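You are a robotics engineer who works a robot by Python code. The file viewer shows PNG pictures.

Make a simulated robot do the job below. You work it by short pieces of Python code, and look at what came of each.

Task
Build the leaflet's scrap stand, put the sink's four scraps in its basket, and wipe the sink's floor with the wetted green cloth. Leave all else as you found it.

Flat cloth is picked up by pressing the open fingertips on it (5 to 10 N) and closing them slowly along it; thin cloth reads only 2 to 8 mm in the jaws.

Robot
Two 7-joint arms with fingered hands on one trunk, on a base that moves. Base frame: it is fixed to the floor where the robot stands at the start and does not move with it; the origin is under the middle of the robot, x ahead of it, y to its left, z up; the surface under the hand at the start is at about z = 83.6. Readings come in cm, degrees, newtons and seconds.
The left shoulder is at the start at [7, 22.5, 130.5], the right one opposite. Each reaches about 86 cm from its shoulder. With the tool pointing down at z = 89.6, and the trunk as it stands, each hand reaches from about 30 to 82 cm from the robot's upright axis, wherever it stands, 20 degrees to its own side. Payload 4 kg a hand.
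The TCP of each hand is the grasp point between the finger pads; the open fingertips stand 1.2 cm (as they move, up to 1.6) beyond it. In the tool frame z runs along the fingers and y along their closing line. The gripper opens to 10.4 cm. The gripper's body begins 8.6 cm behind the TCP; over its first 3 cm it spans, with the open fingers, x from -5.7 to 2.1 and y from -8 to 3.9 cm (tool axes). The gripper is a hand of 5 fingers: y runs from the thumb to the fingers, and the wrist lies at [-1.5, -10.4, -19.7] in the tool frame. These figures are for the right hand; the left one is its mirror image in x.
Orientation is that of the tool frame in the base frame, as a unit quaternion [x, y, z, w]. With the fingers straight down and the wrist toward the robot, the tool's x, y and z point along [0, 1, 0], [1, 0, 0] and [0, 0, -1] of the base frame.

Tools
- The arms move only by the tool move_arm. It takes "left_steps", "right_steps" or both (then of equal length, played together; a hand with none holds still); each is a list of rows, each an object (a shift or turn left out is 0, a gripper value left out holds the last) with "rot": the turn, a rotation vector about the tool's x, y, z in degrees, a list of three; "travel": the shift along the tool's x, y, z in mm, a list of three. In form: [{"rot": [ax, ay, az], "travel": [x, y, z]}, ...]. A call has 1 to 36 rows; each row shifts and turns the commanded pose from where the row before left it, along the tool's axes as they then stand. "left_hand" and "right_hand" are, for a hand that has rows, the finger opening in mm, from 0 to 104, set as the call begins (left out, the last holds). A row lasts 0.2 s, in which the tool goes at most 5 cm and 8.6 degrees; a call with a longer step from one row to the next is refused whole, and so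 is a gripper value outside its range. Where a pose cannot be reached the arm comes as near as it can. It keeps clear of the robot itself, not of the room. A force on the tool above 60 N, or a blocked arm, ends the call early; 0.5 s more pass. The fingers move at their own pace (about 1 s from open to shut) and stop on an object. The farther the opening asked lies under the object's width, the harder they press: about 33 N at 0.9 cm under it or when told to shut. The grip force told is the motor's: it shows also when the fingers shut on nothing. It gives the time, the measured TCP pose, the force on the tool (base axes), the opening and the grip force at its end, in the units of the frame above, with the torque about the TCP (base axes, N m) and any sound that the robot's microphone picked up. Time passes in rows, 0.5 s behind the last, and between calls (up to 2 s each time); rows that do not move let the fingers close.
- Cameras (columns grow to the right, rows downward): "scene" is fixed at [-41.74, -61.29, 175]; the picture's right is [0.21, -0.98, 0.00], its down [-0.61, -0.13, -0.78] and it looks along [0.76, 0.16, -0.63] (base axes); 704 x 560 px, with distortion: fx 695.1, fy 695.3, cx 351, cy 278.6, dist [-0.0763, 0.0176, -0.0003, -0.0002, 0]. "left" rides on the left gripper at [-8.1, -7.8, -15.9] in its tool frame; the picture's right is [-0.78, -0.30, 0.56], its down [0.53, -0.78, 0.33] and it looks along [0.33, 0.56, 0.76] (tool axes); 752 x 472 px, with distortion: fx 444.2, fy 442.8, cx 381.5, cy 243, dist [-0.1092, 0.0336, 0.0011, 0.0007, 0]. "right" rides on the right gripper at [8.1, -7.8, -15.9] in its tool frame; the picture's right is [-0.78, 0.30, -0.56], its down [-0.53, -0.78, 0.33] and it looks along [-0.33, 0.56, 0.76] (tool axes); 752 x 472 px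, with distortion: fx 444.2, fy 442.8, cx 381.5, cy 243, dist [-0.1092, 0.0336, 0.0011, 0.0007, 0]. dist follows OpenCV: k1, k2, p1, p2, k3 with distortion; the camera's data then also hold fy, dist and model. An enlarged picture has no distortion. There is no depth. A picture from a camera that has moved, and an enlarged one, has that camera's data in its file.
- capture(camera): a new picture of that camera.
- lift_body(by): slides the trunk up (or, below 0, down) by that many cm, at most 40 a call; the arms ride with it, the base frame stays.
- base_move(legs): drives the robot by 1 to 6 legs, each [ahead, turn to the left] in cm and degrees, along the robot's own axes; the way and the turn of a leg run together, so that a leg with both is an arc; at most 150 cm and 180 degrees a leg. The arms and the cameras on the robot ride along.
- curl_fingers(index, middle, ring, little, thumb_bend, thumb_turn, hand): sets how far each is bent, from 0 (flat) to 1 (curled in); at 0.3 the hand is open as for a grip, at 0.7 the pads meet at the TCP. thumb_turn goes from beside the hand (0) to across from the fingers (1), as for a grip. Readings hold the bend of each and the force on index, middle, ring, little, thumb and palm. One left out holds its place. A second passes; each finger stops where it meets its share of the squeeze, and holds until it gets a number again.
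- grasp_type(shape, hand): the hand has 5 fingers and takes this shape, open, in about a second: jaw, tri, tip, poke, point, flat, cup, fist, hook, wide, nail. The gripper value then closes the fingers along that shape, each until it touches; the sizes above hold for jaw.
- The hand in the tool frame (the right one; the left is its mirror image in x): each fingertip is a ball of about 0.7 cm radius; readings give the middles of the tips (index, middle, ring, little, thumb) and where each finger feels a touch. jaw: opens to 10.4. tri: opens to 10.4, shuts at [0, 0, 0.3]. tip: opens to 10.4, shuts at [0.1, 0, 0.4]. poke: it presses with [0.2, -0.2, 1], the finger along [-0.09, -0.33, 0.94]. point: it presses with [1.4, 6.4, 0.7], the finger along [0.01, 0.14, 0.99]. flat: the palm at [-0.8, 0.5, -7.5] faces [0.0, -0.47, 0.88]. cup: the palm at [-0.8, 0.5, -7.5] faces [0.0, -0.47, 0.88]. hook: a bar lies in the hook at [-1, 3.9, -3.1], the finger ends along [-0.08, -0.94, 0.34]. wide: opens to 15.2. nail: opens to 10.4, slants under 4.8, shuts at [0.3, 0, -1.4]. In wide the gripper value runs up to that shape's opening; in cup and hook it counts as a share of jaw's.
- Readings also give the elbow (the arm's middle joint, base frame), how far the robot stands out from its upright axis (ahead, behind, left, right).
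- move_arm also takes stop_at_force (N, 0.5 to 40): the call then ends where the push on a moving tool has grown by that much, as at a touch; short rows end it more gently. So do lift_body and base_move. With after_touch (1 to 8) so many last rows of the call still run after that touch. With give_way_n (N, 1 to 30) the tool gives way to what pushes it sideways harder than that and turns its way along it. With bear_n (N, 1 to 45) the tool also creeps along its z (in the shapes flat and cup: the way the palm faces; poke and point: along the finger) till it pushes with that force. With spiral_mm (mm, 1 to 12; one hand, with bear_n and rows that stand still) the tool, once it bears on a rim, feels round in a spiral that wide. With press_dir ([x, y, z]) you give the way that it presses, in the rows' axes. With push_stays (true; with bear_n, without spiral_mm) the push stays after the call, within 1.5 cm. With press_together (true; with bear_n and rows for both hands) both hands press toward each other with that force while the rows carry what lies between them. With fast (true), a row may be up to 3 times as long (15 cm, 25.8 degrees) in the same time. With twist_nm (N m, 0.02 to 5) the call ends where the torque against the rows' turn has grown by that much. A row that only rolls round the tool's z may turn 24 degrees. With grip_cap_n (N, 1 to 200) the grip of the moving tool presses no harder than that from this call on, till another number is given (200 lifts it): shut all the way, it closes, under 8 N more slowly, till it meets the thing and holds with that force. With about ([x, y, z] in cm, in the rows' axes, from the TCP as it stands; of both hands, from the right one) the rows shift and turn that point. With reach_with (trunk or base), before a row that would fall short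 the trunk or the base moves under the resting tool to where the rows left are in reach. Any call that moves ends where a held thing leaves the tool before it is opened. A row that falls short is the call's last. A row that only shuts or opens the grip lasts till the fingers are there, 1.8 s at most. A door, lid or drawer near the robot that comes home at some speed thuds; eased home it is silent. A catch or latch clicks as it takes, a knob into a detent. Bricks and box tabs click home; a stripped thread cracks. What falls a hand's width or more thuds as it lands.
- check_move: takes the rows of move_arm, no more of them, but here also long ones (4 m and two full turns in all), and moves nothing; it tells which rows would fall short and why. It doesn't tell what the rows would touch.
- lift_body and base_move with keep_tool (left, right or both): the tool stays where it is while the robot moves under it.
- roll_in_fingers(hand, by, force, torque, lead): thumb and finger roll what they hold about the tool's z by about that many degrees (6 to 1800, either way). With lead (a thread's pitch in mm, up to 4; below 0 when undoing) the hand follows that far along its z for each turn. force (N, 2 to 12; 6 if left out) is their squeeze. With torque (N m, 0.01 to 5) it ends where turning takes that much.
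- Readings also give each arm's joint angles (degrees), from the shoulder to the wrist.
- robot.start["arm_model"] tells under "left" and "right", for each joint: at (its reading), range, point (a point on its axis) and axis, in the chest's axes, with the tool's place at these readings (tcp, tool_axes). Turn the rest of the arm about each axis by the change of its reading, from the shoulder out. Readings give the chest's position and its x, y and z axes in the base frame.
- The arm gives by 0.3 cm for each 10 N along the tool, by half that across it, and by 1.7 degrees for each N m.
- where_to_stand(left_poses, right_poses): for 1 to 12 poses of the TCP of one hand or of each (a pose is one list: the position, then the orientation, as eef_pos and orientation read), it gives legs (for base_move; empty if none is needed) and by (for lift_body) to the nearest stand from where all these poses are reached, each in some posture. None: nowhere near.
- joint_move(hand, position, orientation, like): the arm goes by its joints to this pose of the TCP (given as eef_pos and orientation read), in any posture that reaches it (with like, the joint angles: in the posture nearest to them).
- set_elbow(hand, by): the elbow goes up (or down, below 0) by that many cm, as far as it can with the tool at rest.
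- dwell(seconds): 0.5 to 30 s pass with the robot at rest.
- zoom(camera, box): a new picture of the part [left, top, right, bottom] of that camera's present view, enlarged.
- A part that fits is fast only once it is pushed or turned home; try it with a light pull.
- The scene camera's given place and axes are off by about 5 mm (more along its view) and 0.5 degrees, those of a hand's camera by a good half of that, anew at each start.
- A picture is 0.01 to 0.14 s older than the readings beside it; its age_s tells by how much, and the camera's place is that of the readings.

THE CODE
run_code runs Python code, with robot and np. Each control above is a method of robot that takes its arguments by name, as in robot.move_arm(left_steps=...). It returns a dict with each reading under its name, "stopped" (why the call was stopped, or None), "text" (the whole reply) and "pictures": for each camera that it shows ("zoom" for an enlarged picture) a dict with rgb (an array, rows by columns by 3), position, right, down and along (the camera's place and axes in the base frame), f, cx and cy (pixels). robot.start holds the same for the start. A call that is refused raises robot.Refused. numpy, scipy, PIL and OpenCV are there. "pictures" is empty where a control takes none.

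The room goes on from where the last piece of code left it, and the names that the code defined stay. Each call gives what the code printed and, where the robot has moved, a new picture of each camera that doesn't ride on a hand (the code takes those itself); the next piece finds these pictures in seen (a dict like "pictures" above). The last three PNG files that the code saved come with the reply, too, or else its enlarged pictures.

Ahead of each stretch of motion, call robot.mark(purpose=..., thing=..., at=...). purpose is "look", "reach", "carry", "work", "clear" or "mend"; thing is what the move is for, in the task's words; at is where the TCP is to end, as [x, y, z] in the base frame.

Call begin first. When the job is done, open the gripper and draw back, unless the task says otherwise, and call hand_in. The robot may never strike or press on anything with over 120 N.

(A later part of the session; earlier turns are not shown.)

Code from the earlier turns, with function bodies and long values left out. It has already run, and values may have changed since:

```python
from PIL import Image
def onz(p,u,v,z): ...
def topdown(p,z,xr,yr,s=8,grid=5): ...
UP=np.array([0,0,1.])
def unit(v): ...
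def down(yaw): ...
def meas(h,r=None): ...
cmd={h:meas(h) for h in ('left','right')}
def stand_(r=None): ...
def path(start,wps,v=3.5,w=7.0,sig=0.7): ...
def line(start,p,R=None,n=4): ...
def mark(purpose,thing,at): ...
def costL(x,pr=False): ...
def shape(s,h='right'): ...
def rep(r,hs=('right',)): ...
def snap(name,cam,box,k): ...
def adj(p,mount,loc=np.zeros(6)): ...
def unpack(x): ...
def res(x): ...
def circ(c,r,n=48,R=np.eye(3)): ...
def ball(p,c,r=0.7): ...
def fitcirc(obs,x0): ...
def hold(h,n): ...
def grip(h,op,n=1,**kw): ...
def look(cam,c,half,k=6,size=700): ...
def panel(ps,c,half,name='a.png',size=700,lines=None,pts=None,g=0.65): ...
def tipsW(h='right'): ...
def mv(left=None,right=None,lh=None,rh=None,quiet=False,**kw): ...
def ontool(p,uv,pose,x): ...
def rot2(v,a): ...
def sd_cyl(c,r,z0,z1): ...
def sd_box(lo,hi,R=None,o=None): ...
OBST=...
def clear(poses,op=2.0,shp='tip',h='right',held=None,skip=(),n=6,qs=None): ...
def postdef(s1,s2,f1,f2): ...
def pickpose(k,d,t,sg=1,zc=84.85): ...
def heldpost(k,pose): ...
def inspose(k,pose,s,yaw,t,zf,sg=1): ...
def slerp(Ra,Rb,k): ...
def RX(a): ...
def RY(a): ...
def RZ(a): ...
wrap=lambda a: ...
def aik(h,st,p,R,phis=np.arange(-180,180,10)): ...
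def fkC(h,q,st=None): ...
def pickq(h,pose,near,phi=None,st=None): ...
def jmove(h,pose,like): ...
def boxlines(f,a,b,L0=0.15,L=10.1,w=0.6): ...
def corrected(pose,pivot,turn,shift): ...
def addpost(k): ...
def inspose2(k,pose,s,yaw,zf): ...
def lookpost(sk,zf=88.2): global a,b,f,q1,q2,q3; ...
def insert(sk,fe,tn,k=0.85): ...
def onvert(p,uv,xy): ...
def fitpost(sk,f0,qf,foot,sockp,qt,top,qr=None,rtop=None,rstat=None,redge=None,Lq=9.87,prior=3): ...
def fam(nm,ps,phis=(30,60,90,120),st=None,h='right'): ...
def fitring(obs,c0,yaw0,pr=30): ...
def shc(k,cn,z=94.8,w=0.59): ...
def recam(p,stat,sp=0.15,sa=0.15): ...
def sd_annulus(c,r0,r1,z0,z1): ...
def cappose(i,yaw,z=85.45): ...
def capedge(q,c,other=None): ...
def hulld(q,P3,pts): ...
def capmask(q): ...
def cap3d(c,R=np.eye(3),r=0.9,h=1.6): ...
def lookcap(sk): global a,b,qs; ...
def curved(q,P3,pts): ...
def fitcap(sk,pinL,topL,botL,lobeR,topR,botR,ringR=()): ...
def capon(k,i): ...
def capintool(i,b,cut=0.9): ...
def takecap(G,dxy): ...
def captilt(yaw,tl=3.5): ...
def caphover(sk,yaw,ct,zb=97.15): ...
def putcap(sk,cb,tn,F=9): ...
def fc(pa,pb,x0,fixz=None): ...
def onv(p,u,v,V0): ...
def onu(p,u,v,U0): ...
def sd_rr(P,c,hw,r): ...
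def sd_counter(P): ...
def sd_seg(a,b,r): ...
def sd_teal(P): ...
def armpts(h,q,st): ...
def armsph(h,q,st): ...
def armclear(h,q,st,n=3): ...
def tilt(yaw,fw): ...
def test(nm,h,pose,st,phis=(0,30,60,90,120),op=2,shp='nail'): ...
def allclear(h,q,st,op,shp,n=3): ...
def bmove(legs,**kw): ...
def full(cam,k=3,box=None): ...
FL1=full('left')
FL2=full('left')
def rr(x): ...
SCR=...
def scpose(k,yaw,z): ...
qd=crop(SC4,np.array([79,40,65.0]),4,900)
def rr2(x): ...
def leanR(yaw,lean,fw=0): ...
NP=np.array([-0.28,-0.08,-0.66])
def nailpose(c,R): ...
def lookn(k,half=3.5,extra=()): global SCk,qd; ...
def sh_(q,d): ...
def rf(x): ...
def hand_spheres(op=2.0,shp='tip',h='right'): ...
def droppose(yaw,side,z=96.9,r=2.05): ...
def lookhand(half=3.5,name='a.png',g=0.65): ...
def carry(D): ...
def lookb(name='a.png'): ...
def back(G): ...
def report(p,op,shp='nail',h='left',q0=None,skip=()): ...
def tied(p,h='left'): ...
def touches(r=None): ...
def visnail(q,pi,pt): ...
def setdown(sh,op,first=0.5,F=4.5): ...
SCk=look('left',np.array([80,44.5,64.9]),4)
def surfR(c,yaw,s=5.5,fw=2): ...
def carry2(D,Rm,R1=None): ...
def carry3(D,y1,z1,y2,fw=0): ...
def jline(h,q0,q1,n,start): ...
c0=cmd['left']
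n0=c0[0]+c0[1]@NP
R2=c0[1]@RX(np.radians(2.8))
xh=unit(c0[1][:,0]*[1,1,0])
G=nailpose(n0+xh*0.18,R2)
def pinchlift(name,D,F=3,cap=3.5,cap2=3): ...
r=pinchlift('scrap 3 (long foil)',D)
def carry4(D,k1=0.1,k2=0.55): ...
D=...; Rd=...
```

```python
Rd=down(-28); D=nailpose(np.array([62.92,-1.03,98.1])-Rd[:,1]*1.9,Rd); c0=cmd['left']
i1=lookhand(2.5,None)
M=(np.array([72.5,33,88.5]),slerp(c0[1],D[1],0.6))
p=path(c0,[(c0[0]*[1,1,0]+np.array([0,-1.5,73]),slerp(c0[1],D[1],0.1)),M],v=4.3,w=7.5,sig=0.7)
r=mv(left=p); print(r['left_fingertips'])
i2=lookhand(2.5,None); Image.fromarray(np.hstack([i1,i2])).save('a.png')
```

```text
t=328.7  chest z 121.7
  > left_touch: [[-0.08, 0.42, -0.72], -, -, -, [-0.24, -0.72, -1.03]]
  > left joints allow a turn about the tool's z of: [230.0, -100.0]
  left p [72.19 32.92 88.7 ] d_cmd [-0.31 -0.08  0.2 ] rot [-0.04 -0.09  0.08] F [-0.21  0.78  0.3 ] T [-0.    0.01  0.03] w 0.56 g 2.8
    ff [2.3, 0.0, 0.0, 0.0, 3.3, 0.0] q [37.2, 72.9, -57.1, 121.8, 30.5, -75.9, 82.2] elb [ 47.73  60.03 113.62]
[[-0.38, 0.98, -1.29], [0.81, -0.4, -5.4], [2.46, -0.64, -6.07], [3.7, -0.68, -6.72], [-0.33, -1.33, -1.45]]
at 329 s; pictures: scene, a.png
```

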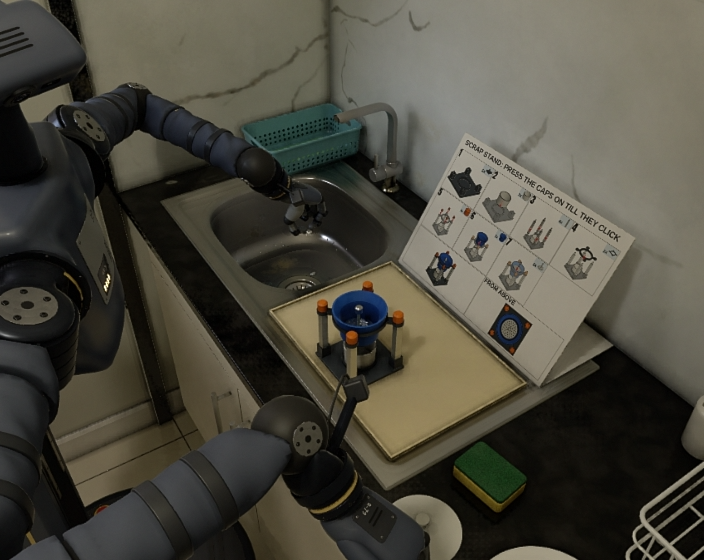

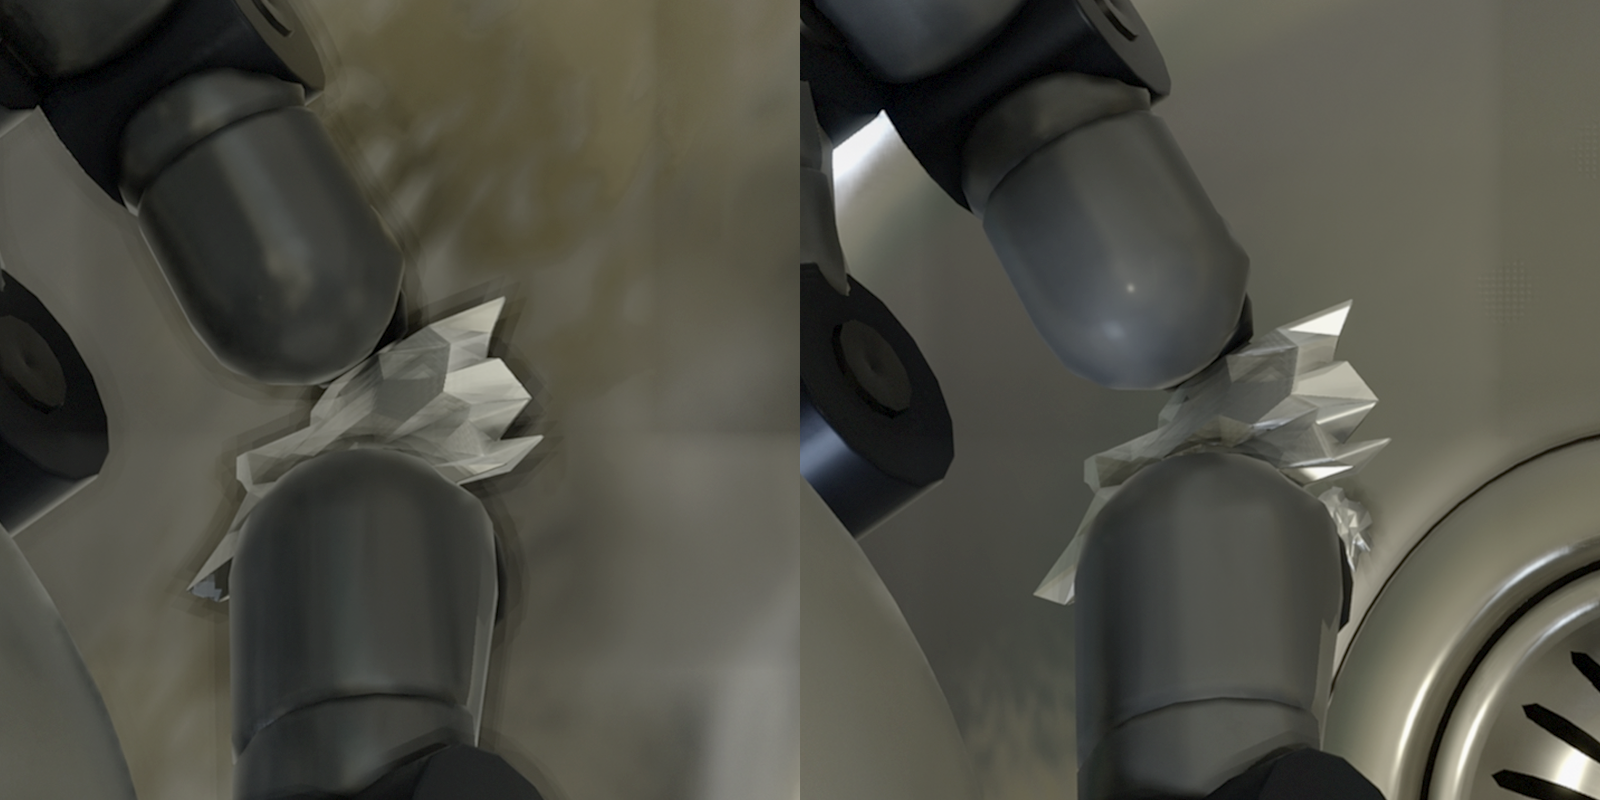

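```python
c0=cmd['left']
p=path(c0,[(np.array([66.5,14,100.5]),slerp(c0[1],D[1],0.75)),(D[0]+UP*2.8,D[1]),D],v=4.3,w=7.5,sig=0.7)
ok,ac=report(p,0.6)
if ok and ac>1:
    r=mv(left=p); print(r['left_fingertips']); lookb()
```

```text
12 every row is in reach
left 
[('knob', (0.93, 'f0tip', 11)), ('basket', (1.63, 'thumbtip', 11)), ('pinFL', (2.4, 'thumbtip', 11)), ('ringtop', (2.79, 'thumbtip', 11))]
(12.9, 'wallL', 'upper', 0) err 0.0 margin 13.0 [ 60.  25. -67. 119.  33. -99.  68.   0.] elbow [ 59.17  35.02 107.1 ]
t=331.5 STOPPED: stopped in row 12 (left hand): the held thing left the tool; the commanded pose is now the measured one chest z 122.0
  > left joints allow a turn about the tool's z of: [230.0, -100.0]
  > stopped in row 12 (left hand): the held thing left the tool; the commanded pose is now the measured one
  left p [61.56  0.74 98.99] d_cmd [0. 0. 0.] rot [0. 0. 0.] F [ 0.64 -0.21 -0.2 ] T [ 0.01 -0.01 -0.03] w 0.0 g 3.6
    ff [0.0, 0.0, 0.0, 0.0, 0.1, 0.0] q [61.5, 24.7, -66.4, 119.4, 34.4, -101.1, 68.4] elb [ 59.59  34.94 107.84]
[[-0.41, 0.53, -1.34], [0.77, -0.44, -4.68], [2.49, -0.74, -5.5], [3.62, -0.79, -6.27], [-0.21, -0.72, -1.45]]
at 331 s; pictures: scene, a.png
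```

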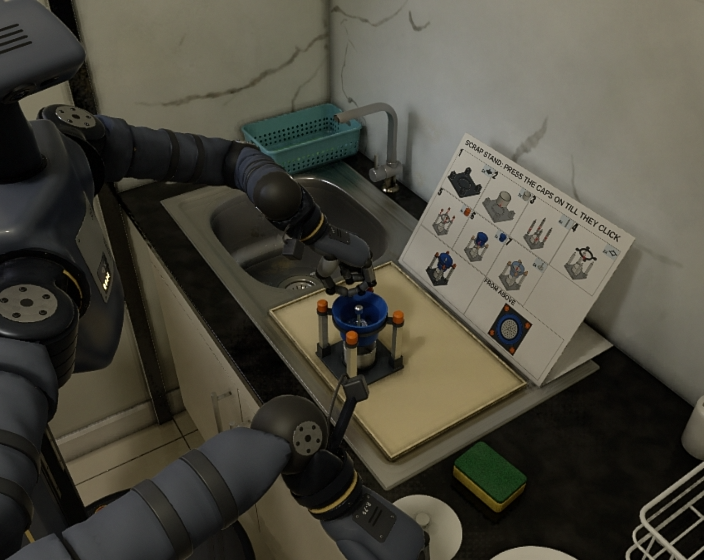

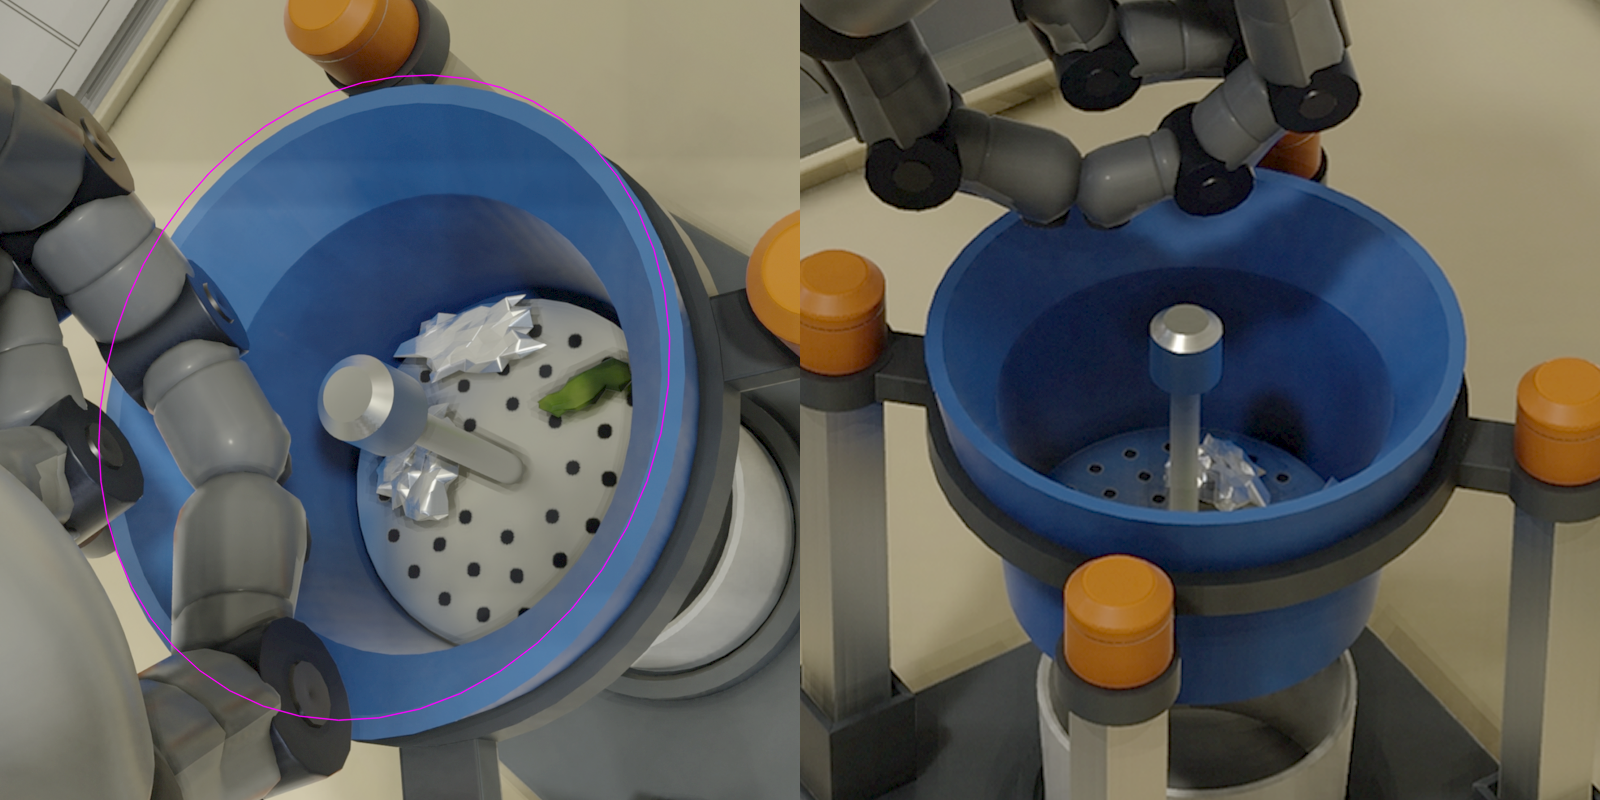

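```python
cS=np.array([80.58,46.2,64.7]); SCR['small']=np.array([80.58,46.2,64.9]); Rg=surfR(cS,88,s=4.5,fw=0.5); Gf=nailpose(cS,Rg); c0=cmd['left']
p=path(c0,[(c0[0]+UP*1.8,c0[1]),(np.array([67,14,100.3]),slerp(c0[1],Rg,0.15)),(np.array([75,36,89]),slerp(c0[1],Rg,0.55)),(Gf[0]+UP*8,slerp(c0[1],Rg,0.97)),(Gf[0]+UP*1.6,Rg)],v=4.2,w=7.5,sig=0.8)
report(p+[Gf],3)
N,C,Rr=hand_spheres(2,'nail','left')
for nm in ('camera','bracket','wrist','palm'):
    i=[k for k,n_ in enumerate(N) if n_==nm]; print(nm,min(min((f(x[0]+C[i]@x[1].T)-Rr[i]).min() for f in OBST.values()) for x in p+[Gf]))
```

```text
22 every row is in reach
left 
[('counter', (0.35, 'thumbtip', 21)), ('knob', (2.76, 'f0tip', 0)), ('basket', (3.0, 'thumbtip', 0)), ('pinFL', (3.14, 'thumbtip', 0))]
(5.3, 'counter', 'fore', 21) err 0.02 margin 11.0 [ 36.  34. -54.  40.  20. -75. 127.   0.] elbow [52.37 42.96 99.94]
camera 1.696064169095441
bracket 3.296064169095441
wrist 7.008775835363517
palm 6.376970423266061
at 331 s; pictures: scene
```

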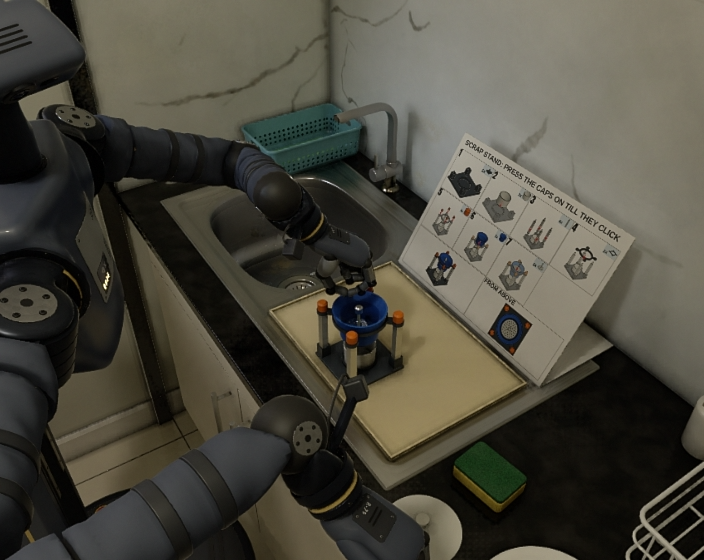

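```python
Rg=surfR(cS,78,s=4.5,fw=0.5); Gf=nailpose(cS,Rg)
p=path(c0,[(c0[0]+UP*1.8,c0[1]),(np.array([67,14,100.3]),slerp(c0[1],Rg,0.15)),(np.array([74.5,37,89]),slerp(c0[1],Rg,0.55)),(Gf[0]+UP*8+np.array([-0.8,0,0]),slerp(c0[1],Rg,0.97)),(Gf[0]+UP*1.6,Rg)],v=4.2,w=7.5,sig=0.8)
ok,ac=report(p+[Gf],3)
i=[k for k,n_ in enumerate(N) if n_=='camera']; cc=min(min((f(x[0]+C[i]@x[1].T)-Rr[i]).min() for f in OBST.values()) for x in p+[Gf]); print(cc)
if ok and ac>1.5 and cc>2.3:
    mark('reach','scrap 4 (small foil)',Gf[0])
    r=mv(left=p,lh=26); print(r['left_fingertips'],armclear('left',r['left_joint angles'],stand_(),1))
    lookn('small',3)
```

```text
22 every row is in reach
left 
[('counter', (0.33, 'thumbtip', 21)), ('knob', (2.75, 'f0tip', 0)), ('basket', (2.99, 'thumbtip', 0)), ('pinFL', (3.13, 'thumbtip', 0))]
(4.6, 'counter', 'fore', 21) err 0.02 margin 11.0 [ 34.  37. -56.  47.  19. -73. 124.   0.] elbow [ 51.41  45.27 100.07]
3.3660275021508332
t=336.1  chest z 122.0
  > left joints allow a turn about the tool's z of: [150.0, -30.0]
  left p [80.15 46.34 65.56] d_cmd [-0.22 -0.03 -0.07] rot [-0.05  0.1  -0.2 ] F [ 0.28  0.14 -0.5 ] T [ 0.06 -0.01 -0.01] w 2.57 g 0.0
    ff [0.0, 0.1, 0.1, 0.0, 0.0, 0.1] q [33.3, 39.9, -55.3, 52.6, 19.2, -75.3, 123.2] elb [ 51.02  46.35 100.29]
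[[-0.27, 1.99, -1.33], [0.9, -0.3, -4.73], [2.49, -0.74, -5.5], [3.62, -0.79, -6.27], [-0.16, -2.02, -1.42]] [(5.4, 'counter', 'fore')]
[[80.74 48.16 67.02]
 [79.79 44.26 66.86]] nail mid [80.36 46.17 66.23]
at 336 s; pictures: scene, a.png
```

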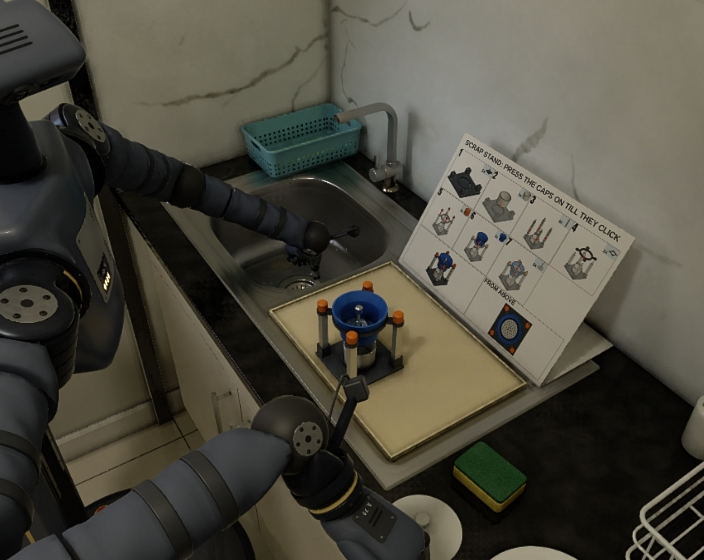

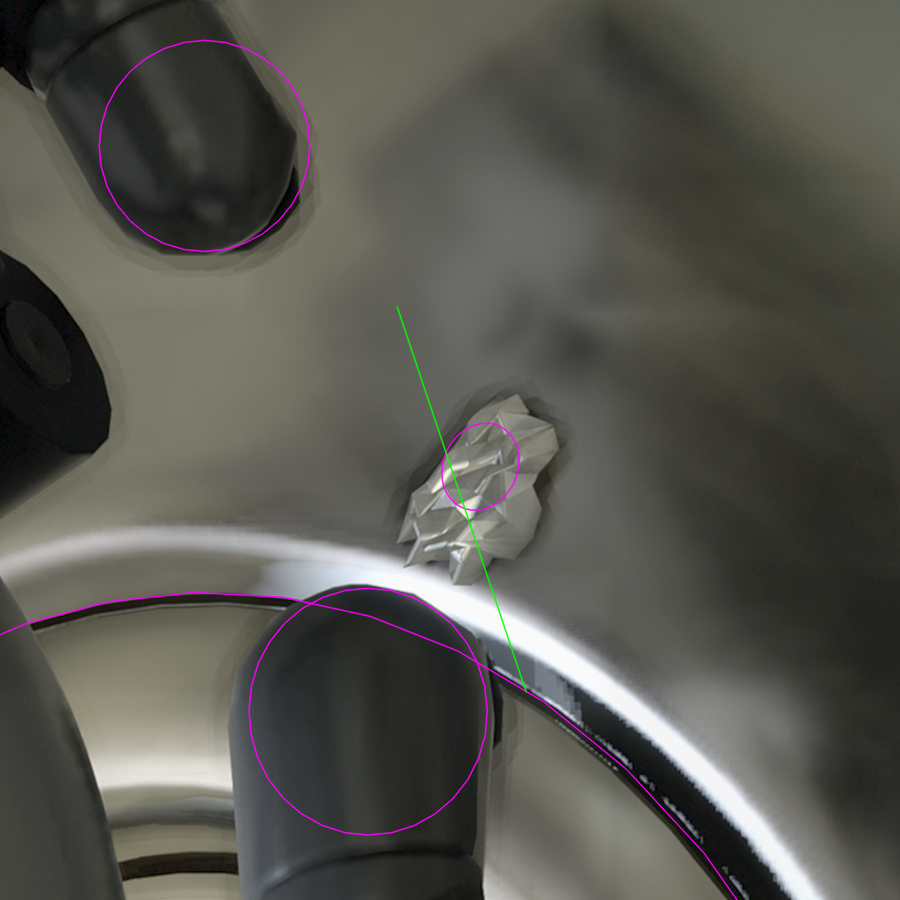

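```python
n=visnail(qd,(192,146),(360,712)); c=onz(qd,483,488,64.9); print(n,c)
Image.fromarray(topdown(SCk,64.9,(78,83),(43.5,48.5),s=160,grid=1)).save('a.png')
```

```text
tips seen in tool [-0.18  2.04 -1.33] [-0.11 -2.01 -1.42]
[80.25 46.29 66.16] [80.52 46.05 64.9 ]
at 336 s; pictures: a.png
```

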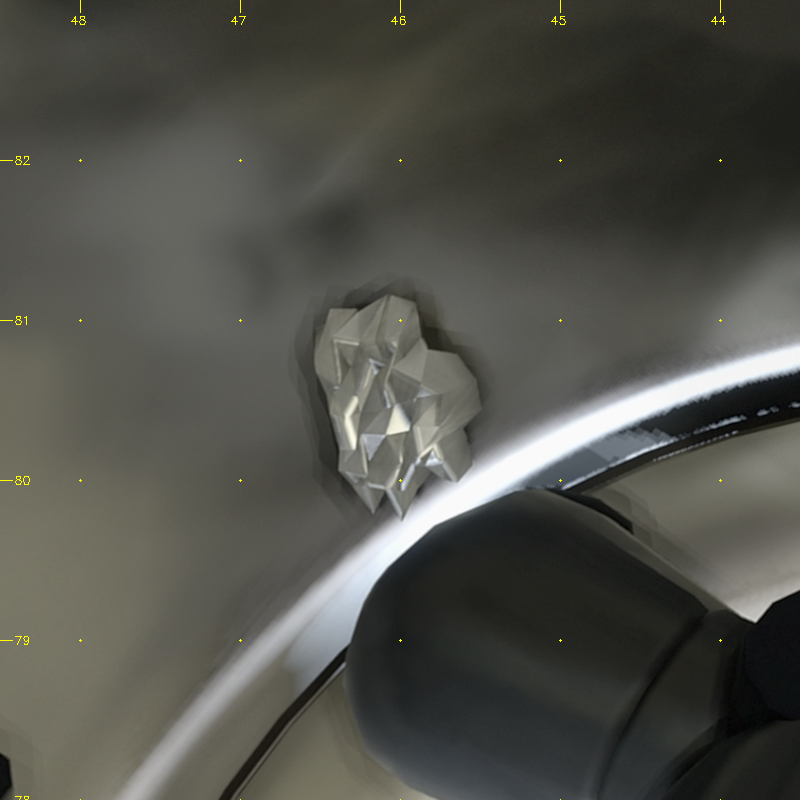

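```python
c0=cmd['left']; n0=c0[0]+c0[1]@NP; sh=(np.array([80.5,46.03,0])-n)*[1,1,0]*0.85; R2=surfR(cS,85,s=4.5,fw=0.5)
G=nailpose(n0+sh-UP*0.8,R2); SCR['small']=np.array([80.5,46.03,64.9])
p=line(c0,*G,n=3); p+=line(p[-1],G[0]-UP*1.4,n=7)
r=mv(left=p,lh=17,stop_at_force=2.5)
r=mv(left=hold('left',3),bear_n=4); print(r['left_fingertips']); touches(); lookn('small',3)
```

```text
t=338.3 STOPPED: stopped in row 9 (left hand): the force on the tool changed by as much as was asked; the commanded pose now lies on the row's line, as far along as the tool got chest z 122.0
  > left joints allow a turn about the tool's z of: [150.0, -20.0]
  > stopped in row 9 (left hand): the force on the tool changed by as much as was asked; the commanded pose now lies on the row's line, as far along as the tool got
  left p [80.54 46.05 64.07] d_cmd [-0.02 -0.07  0.  ] rot [0.09 0.06 0.14] F [ 0.78  0.07 -0.7 ] T [0. 0. 0.] w 1.77 g 0.0
    ff [0.1, 0.1, 0.0, 0.1, 0.2, 0.0] q [36.2, 33.7, -53.8, 41.0, 19.0, -74.5, 125.5] elb [52.23 43.06 99.68]
t=339.4  chest z 122.0
  > left_mean force: [-0.79, 0.61, 2.75]
  > left_touch: [[-0.59, 1.44, -0.68], -, -, -, [-0.18, -1.69, -0.72]]
  > right_mean force: [-0.43, -0.09, -0.18]
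  > left joints allow a turn about the tool's z of: [150.0, -20.0]
  left p [80.57 46.08 64.04] d_cmd [0. 0. 0.] rot [ 0.02 -0.09  0.14] F [-1.27 -0.28  3.5 ] T [ 0.02 -0.06  0.02] w 1.74 g 0.1
    ff [1.7, 0.0, 0.0, 0.1, 1.8, 0.0] q [36.3, 33.5, -53.8, 40.4, 18.9, -74.2, 125.5] elb [52.27 42.57 99.6 ]
[[-0.37, 1.51, -1.41], [0.9, -0.3, -4.73], [2.49, -0.74, -5.5], [3.73, -0.88, -6.18], [-0.2, -1.73, -1.51]]
touch [81.23 47.43 64.84] r 8.38
touch [80.56 44.35 64.67] r 6.35
[[80.97 47.48 65.55]
 [80.53 44.27 65.46]] nail mid [80.8  45.95 64.71]
at 339 s; pictures: scene, a.png
```

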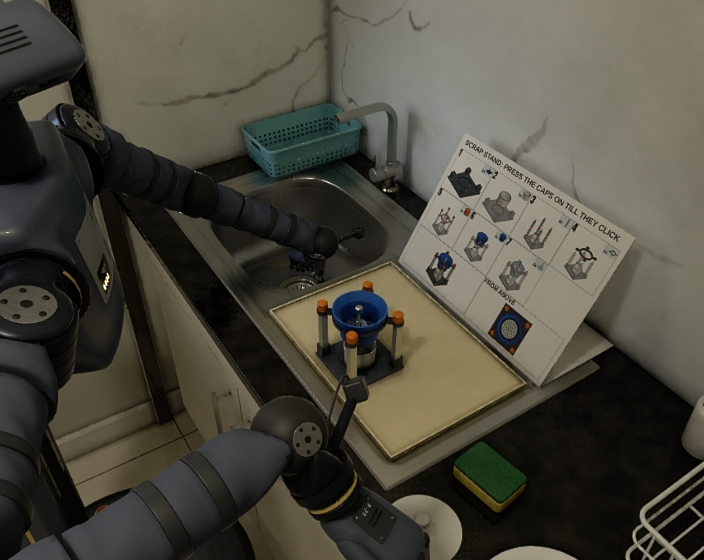

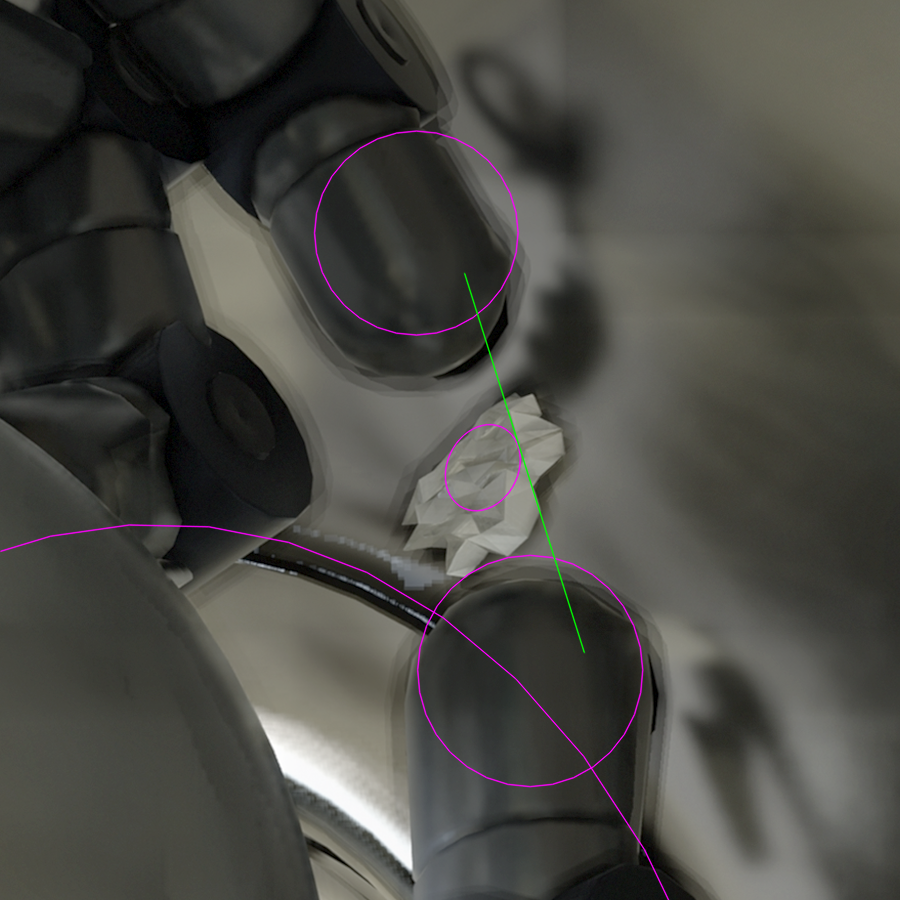

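```python
n=visnail(qd,(415,275),(533,693)); c=onz(qd,488,482,64.92); c0=cmd['left']; xh=unit(c0[1][:,0]*[1,1,0]); dx=(c-n)@xh; print(n,c,dx)
G=(c0[0]+xh*(dx+0.04),c0[1])
r=mv(left=[G,G],bear_n=3); print(r['left_fingertips']); touches(); lookn('small',3)
```

```text
tips seen in tool [-0.27  1.21 -1.43] [-0.18 -1.88 -1.52]
[80.72 45.69 64.73] [80.51 45.89 64.92] 0.22950198808566982
t=340.5  chest z 122.0
  > left_touch: [[-0.62, 1.4, -0.72], -, -, -, [-0.31, -1.61, -0.74]]
  > left joints allow a turn about the tool's z of: [150.0, -20.0]
  left p [80.33 46.   63.95] d_cmd [0. 0. 0.] rot [ 0.13 -0.05  0.14] F [ 0.   -0.71  6.  ] T [ 0.   -0.07 -0.01] w 1.68 g 0.1
    ff [3.2, 0.0, 0.0, 0.2, 2.5, 0.0] q [35.9, 33.9, -53.7, 41.4, 18.9, -74.6, 125.8] elb [51.95 43.06 99.61]
[[-0.37, 1.51, -1.41], [0.9, -0.3, -4.73], [2.49, -0.74, -5.5], [3.73, -0.88, -6.18], [-0.28, -1.6, -1.51]]
touch [81.01 47.31 64.79] r 8.13
touch [80.45 44.34 64.61] r 6.24
[[80.72 47.4  65.47]
 [80.37 44.31 65.38]] nail mid [80.55 45.87 64.62]
at 341 s; pictures: scene, a.png
```

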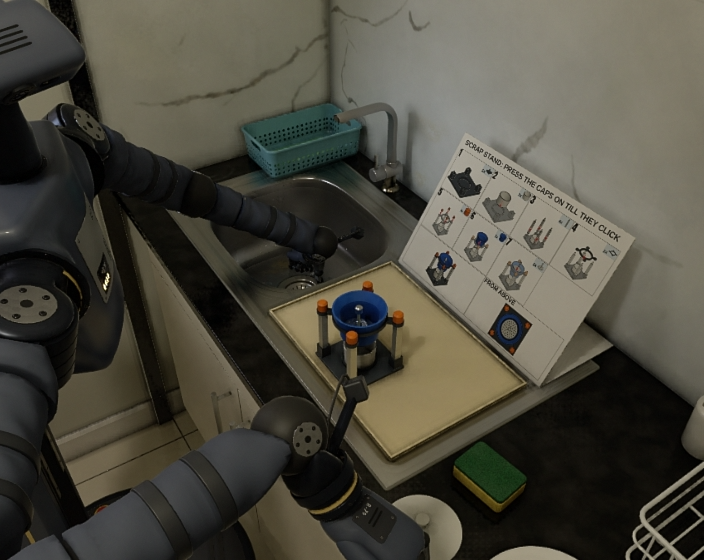

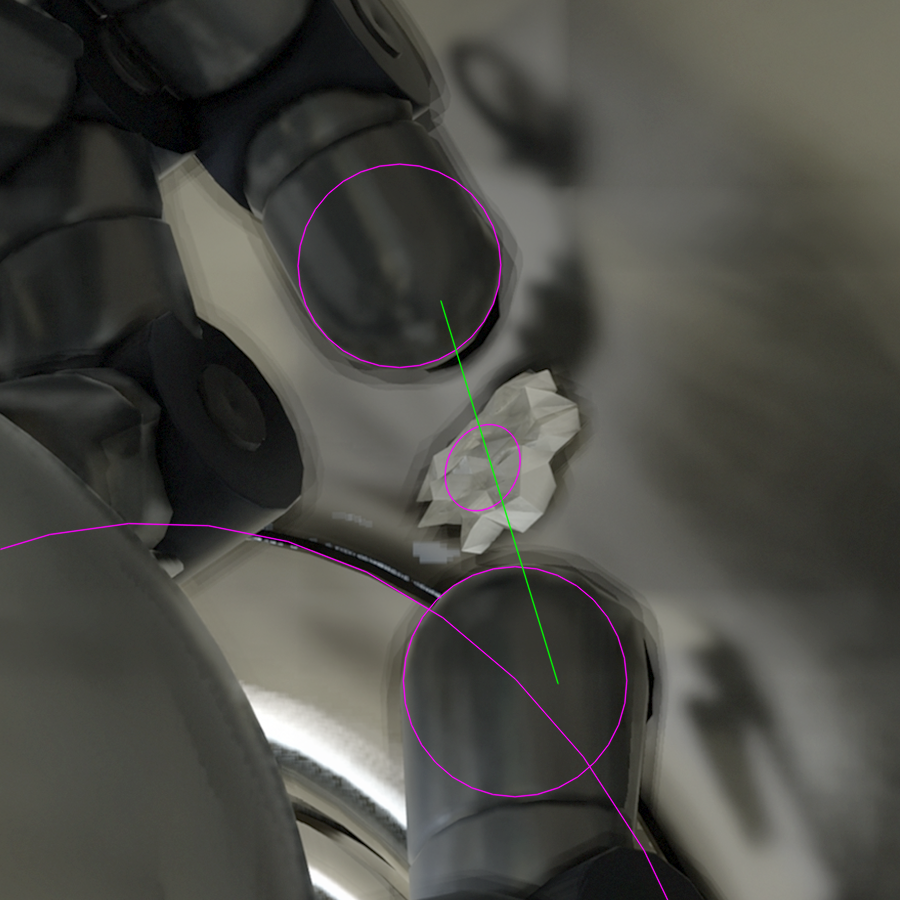

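```python
D=droppose(-28,1,z=97.4)
r=pinchlift('scrap 4 (small foil)',D,F=3,cap=4,cap2=3)
```

```text
t=341.8  chest z 122.0
  > left_mean force: [0.04, 0.66, 3.07]
  > left_touch: [[-0.57, 0.42, -0.94], -, -, -, [-0.35, -0.59, -0.91]]
  > right_mean force: [-0.07, -0.33, -0.28]
  > left joints allow a turn about the tool's z of: [150.0, -20.0]
  left p [80.22 46.14 63.96] d_cmd [0. 0. 0.] rot [0.08 0.06 0.25] F [-0.99 -0.    2.5 ] T [0.06 0.01 0.02] w 0.33 g 4.2
    ff [4.3, 0.0, 0.1, 0.1, 2.4, 0.0] q [35.7, 34.0, -53.7, 41.7, 18.9, -74.7, 125.9] elb [52.02 43.17 99.82]
[[-0.45, 0.6, -1.37], [0.9, -0.42, -5.02], [2.49, -0.74, -5.77], [3.55, -0.74, -6.38], [-0.17, -1.1, -1.62]]
touch [80.76 46.46 64.96] r 7.44
touch [80.46 45.47 64.85] r 6.69
t=342.9  chest z 121.9
  > left_touch: [[-0.42, 0.04, -0.81], -, -, -, [-0.46, -0.67, -0.77]]
  > left joints allow a turn about the tool's z of: [160.0, -30.0]
  left p [80.24 46.03 66.28] d_cmd [ 0.02 -0.11 -0.08] rot [-0.02  0.02  0.14] F [-0.35  0.49 -0.1 ] T [-0.01 -0.01  0.03] w 0.12 g 3.1
    ff [2.6, 0.1, 0.0, 0.1, 2.7, 0.0] q [34.7, 37.8, -52.5, 50.0, 19.6, -79.7, 126.0] elb [ 51.63  45.31 100.36]
[[-0.45, 0.6, -1.37], [0.92, -0.37, -5.26], [2.48, -0.64, -6.09], [3.75, -0.64, -6.56], [-0.28, -1.06, -1.49]]
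at 343 s; pictures: scene, a.png
```

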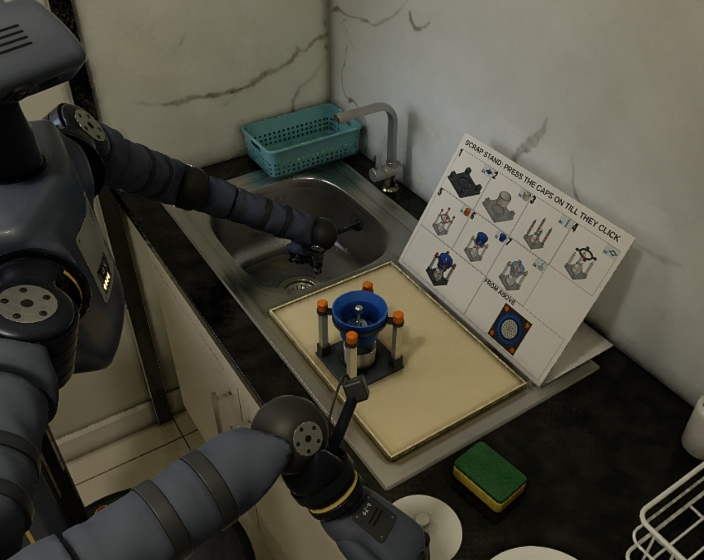

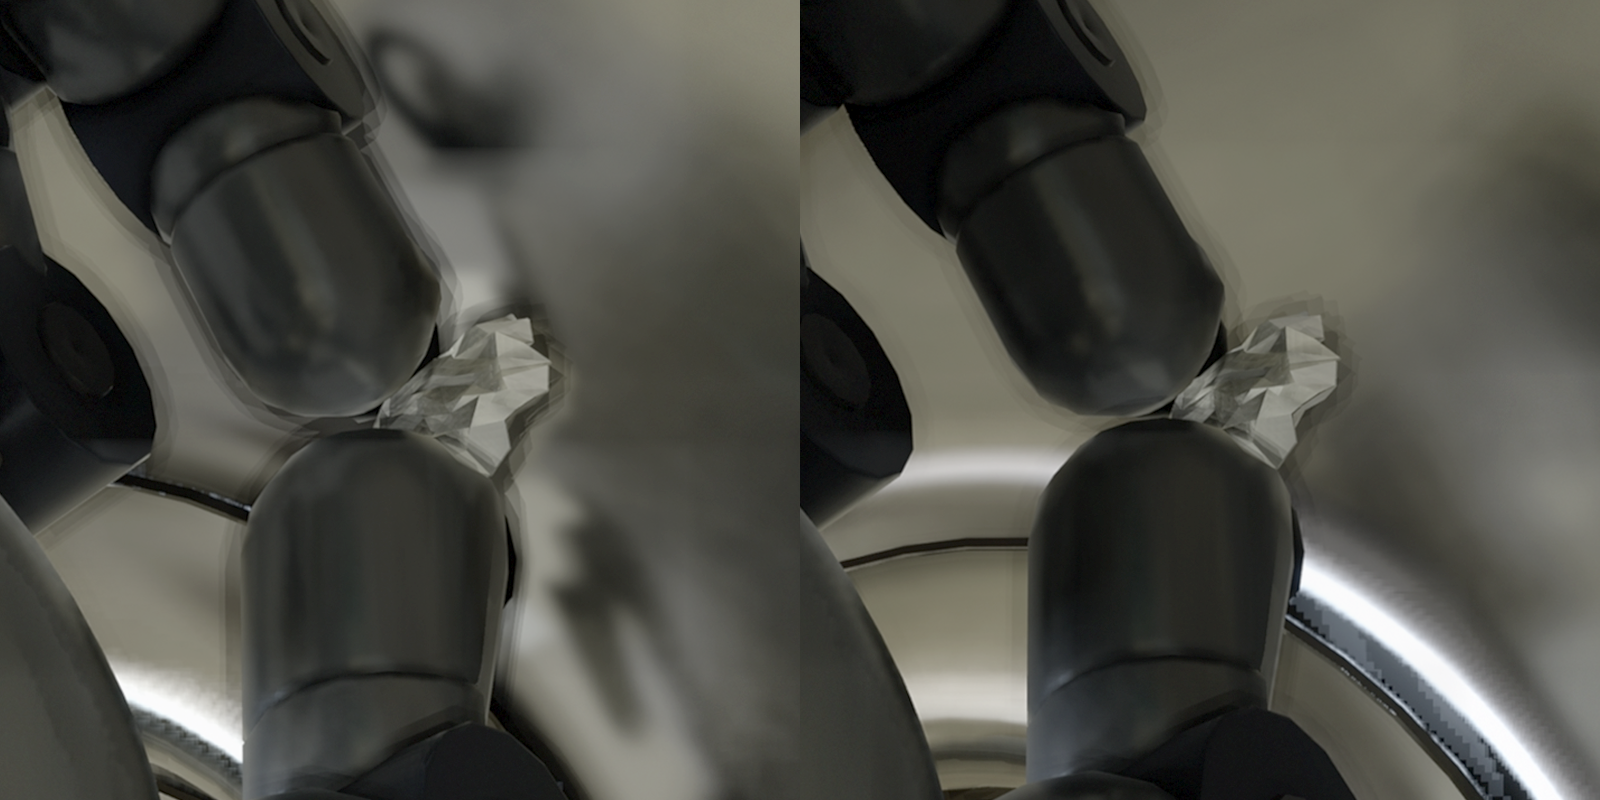

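```python
cmd['left']=(cmd['left'][0]+0.6*(meas('left')[0]-cmd['left'][0]),cmd['left'][1]); c0=cmd['left']
D=droppose(-28,1,z=97.5,r=2.2)
p=path(c0,[(c0[0]*[1,1,0]+np.array([-1.2,-1.5,73]),slerp(c0[1],D[1],0.12)),(np.array([72.5,32,90]),slerp(c0[1],D[1],0.6)),(np.array([66.5,14,100.4]),slerp(c0[1],D[1],0.92)),(D[0]+UP*3.3,D[1]),D],v=4.2,w=7.5,sig=1.05)
ok,ac=report(p,0.3); cl=clear(p,0.3,'nail','left')
cc=min(min((f(x[0]+C[i]@x[1].T)-Rr[i]).min() for f in OBST.values()) for x in p); print(cc)
if ok and ac>1.5 and cl[0][1][0]>0.7 and cc>1.8:
    r=mv(left=p); print(r['left_fingertips']); lookb()
```

```text
22 every row is in reach
left 
[('knob', (1.29, 'thumbtip', 21)), ('basket', (1.5, 'f0tip', 21)), ('pinBL', (2.19, 'f3', 21)), ('ringtop', (2.36, 'f0tip', 21))]
(6.1, 'counter', 'fore', 0) err 0.01 margin 14.0 [ 59.  27. -65. 116.  33. -95.  64.   0.] elbow [ 58.88  36.71 106.93]
2.4475179639388833
t=347.7  chest z 122.1
  > left_touch: [[-0.46, 0.07, -0.91], -, -, -, [-0.51, -0.48, -0.83]]
  > left joints allow a turn about the tool's z of: [220.0, -110.0]
  left p [64.45  1.18 96.95] d_cmd [0.3  0.06 0.11] rot [ 0.09 -0.07 -0.2 ] F [ 0.28  0.14 -0.2 ] T [0. 0. 0.] w 0.08 g 2.8
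    ff [2.4, 0.1, 0.0, 0.1, 2.3, 0.0] q [58.9, 27.2, -65.2, 115.7, 33.1, -94.9, 63.8] elb [ 58.75  36.6  107.17]
[[-0.45, 0.6, -1.37], [0.92, -0.37, -5.26], [2.48, -0.64, -6.09], [3.75, -0.64, -6.56], [-0.21, -0.98, -1.52]]
at 348 s; pictures: scene, a.png
```

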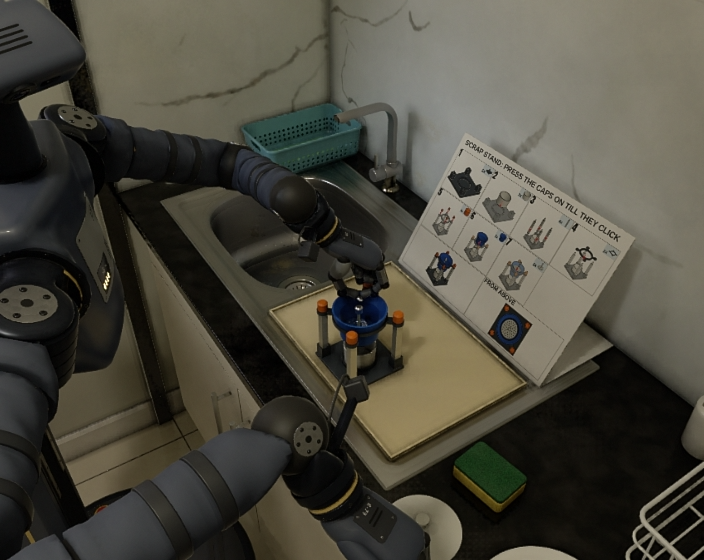

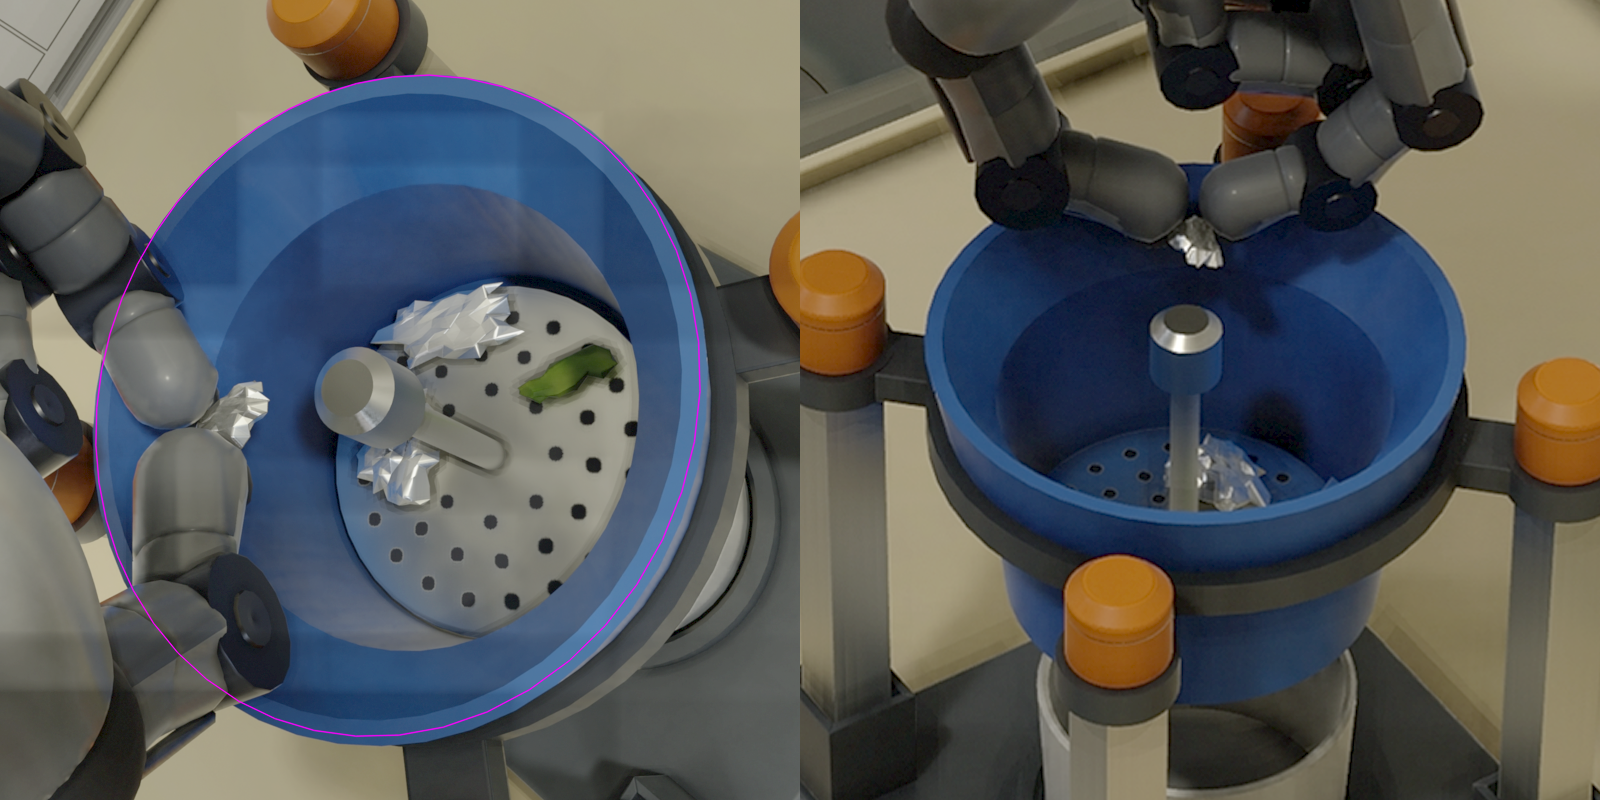

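```python
mark('clear','scrap 4 (small foil)',cmd['left'][0])
r=grip('left',24,n=2); lookb()
TC=look('scene',[92,69.5,88],16); 
Image.fromarray(np.hstack([topdown(FL1,84.7,(74,110),(56,82),s=26,grid=2),topdown(FL2,84.7,(74,110),(56,82),s=26,grid=2)])).save('b.png')
```

```text
t=349.1  chest z 122.1
  > left_mean force: [0.07, 0.2, -0.01]
  > right_mean force: [-0.24, -0.25, -0.01]
  > left joints allow a turn about the tool's z of: [220.0, -110.0]
  left p [64.46  1.23 96.98] d_cmd [0.3  0.11 0.14] rot [ 0.09 -0.07 -0.09] F [ 0.07 -0.35 -0.5 ] T [0.01 0.02 0.01] w 2.44 g 0.0
    ff [0.0, 0.0, 0.0, 0.1, 0.1, 0.0] q [58.9, 27.3, -65.2, 115.8, 33.1, -94.9, 63.8] elb [ 58.75  36.6  107.17]
at 349 s; pictures: scene, a.png, b.png
```

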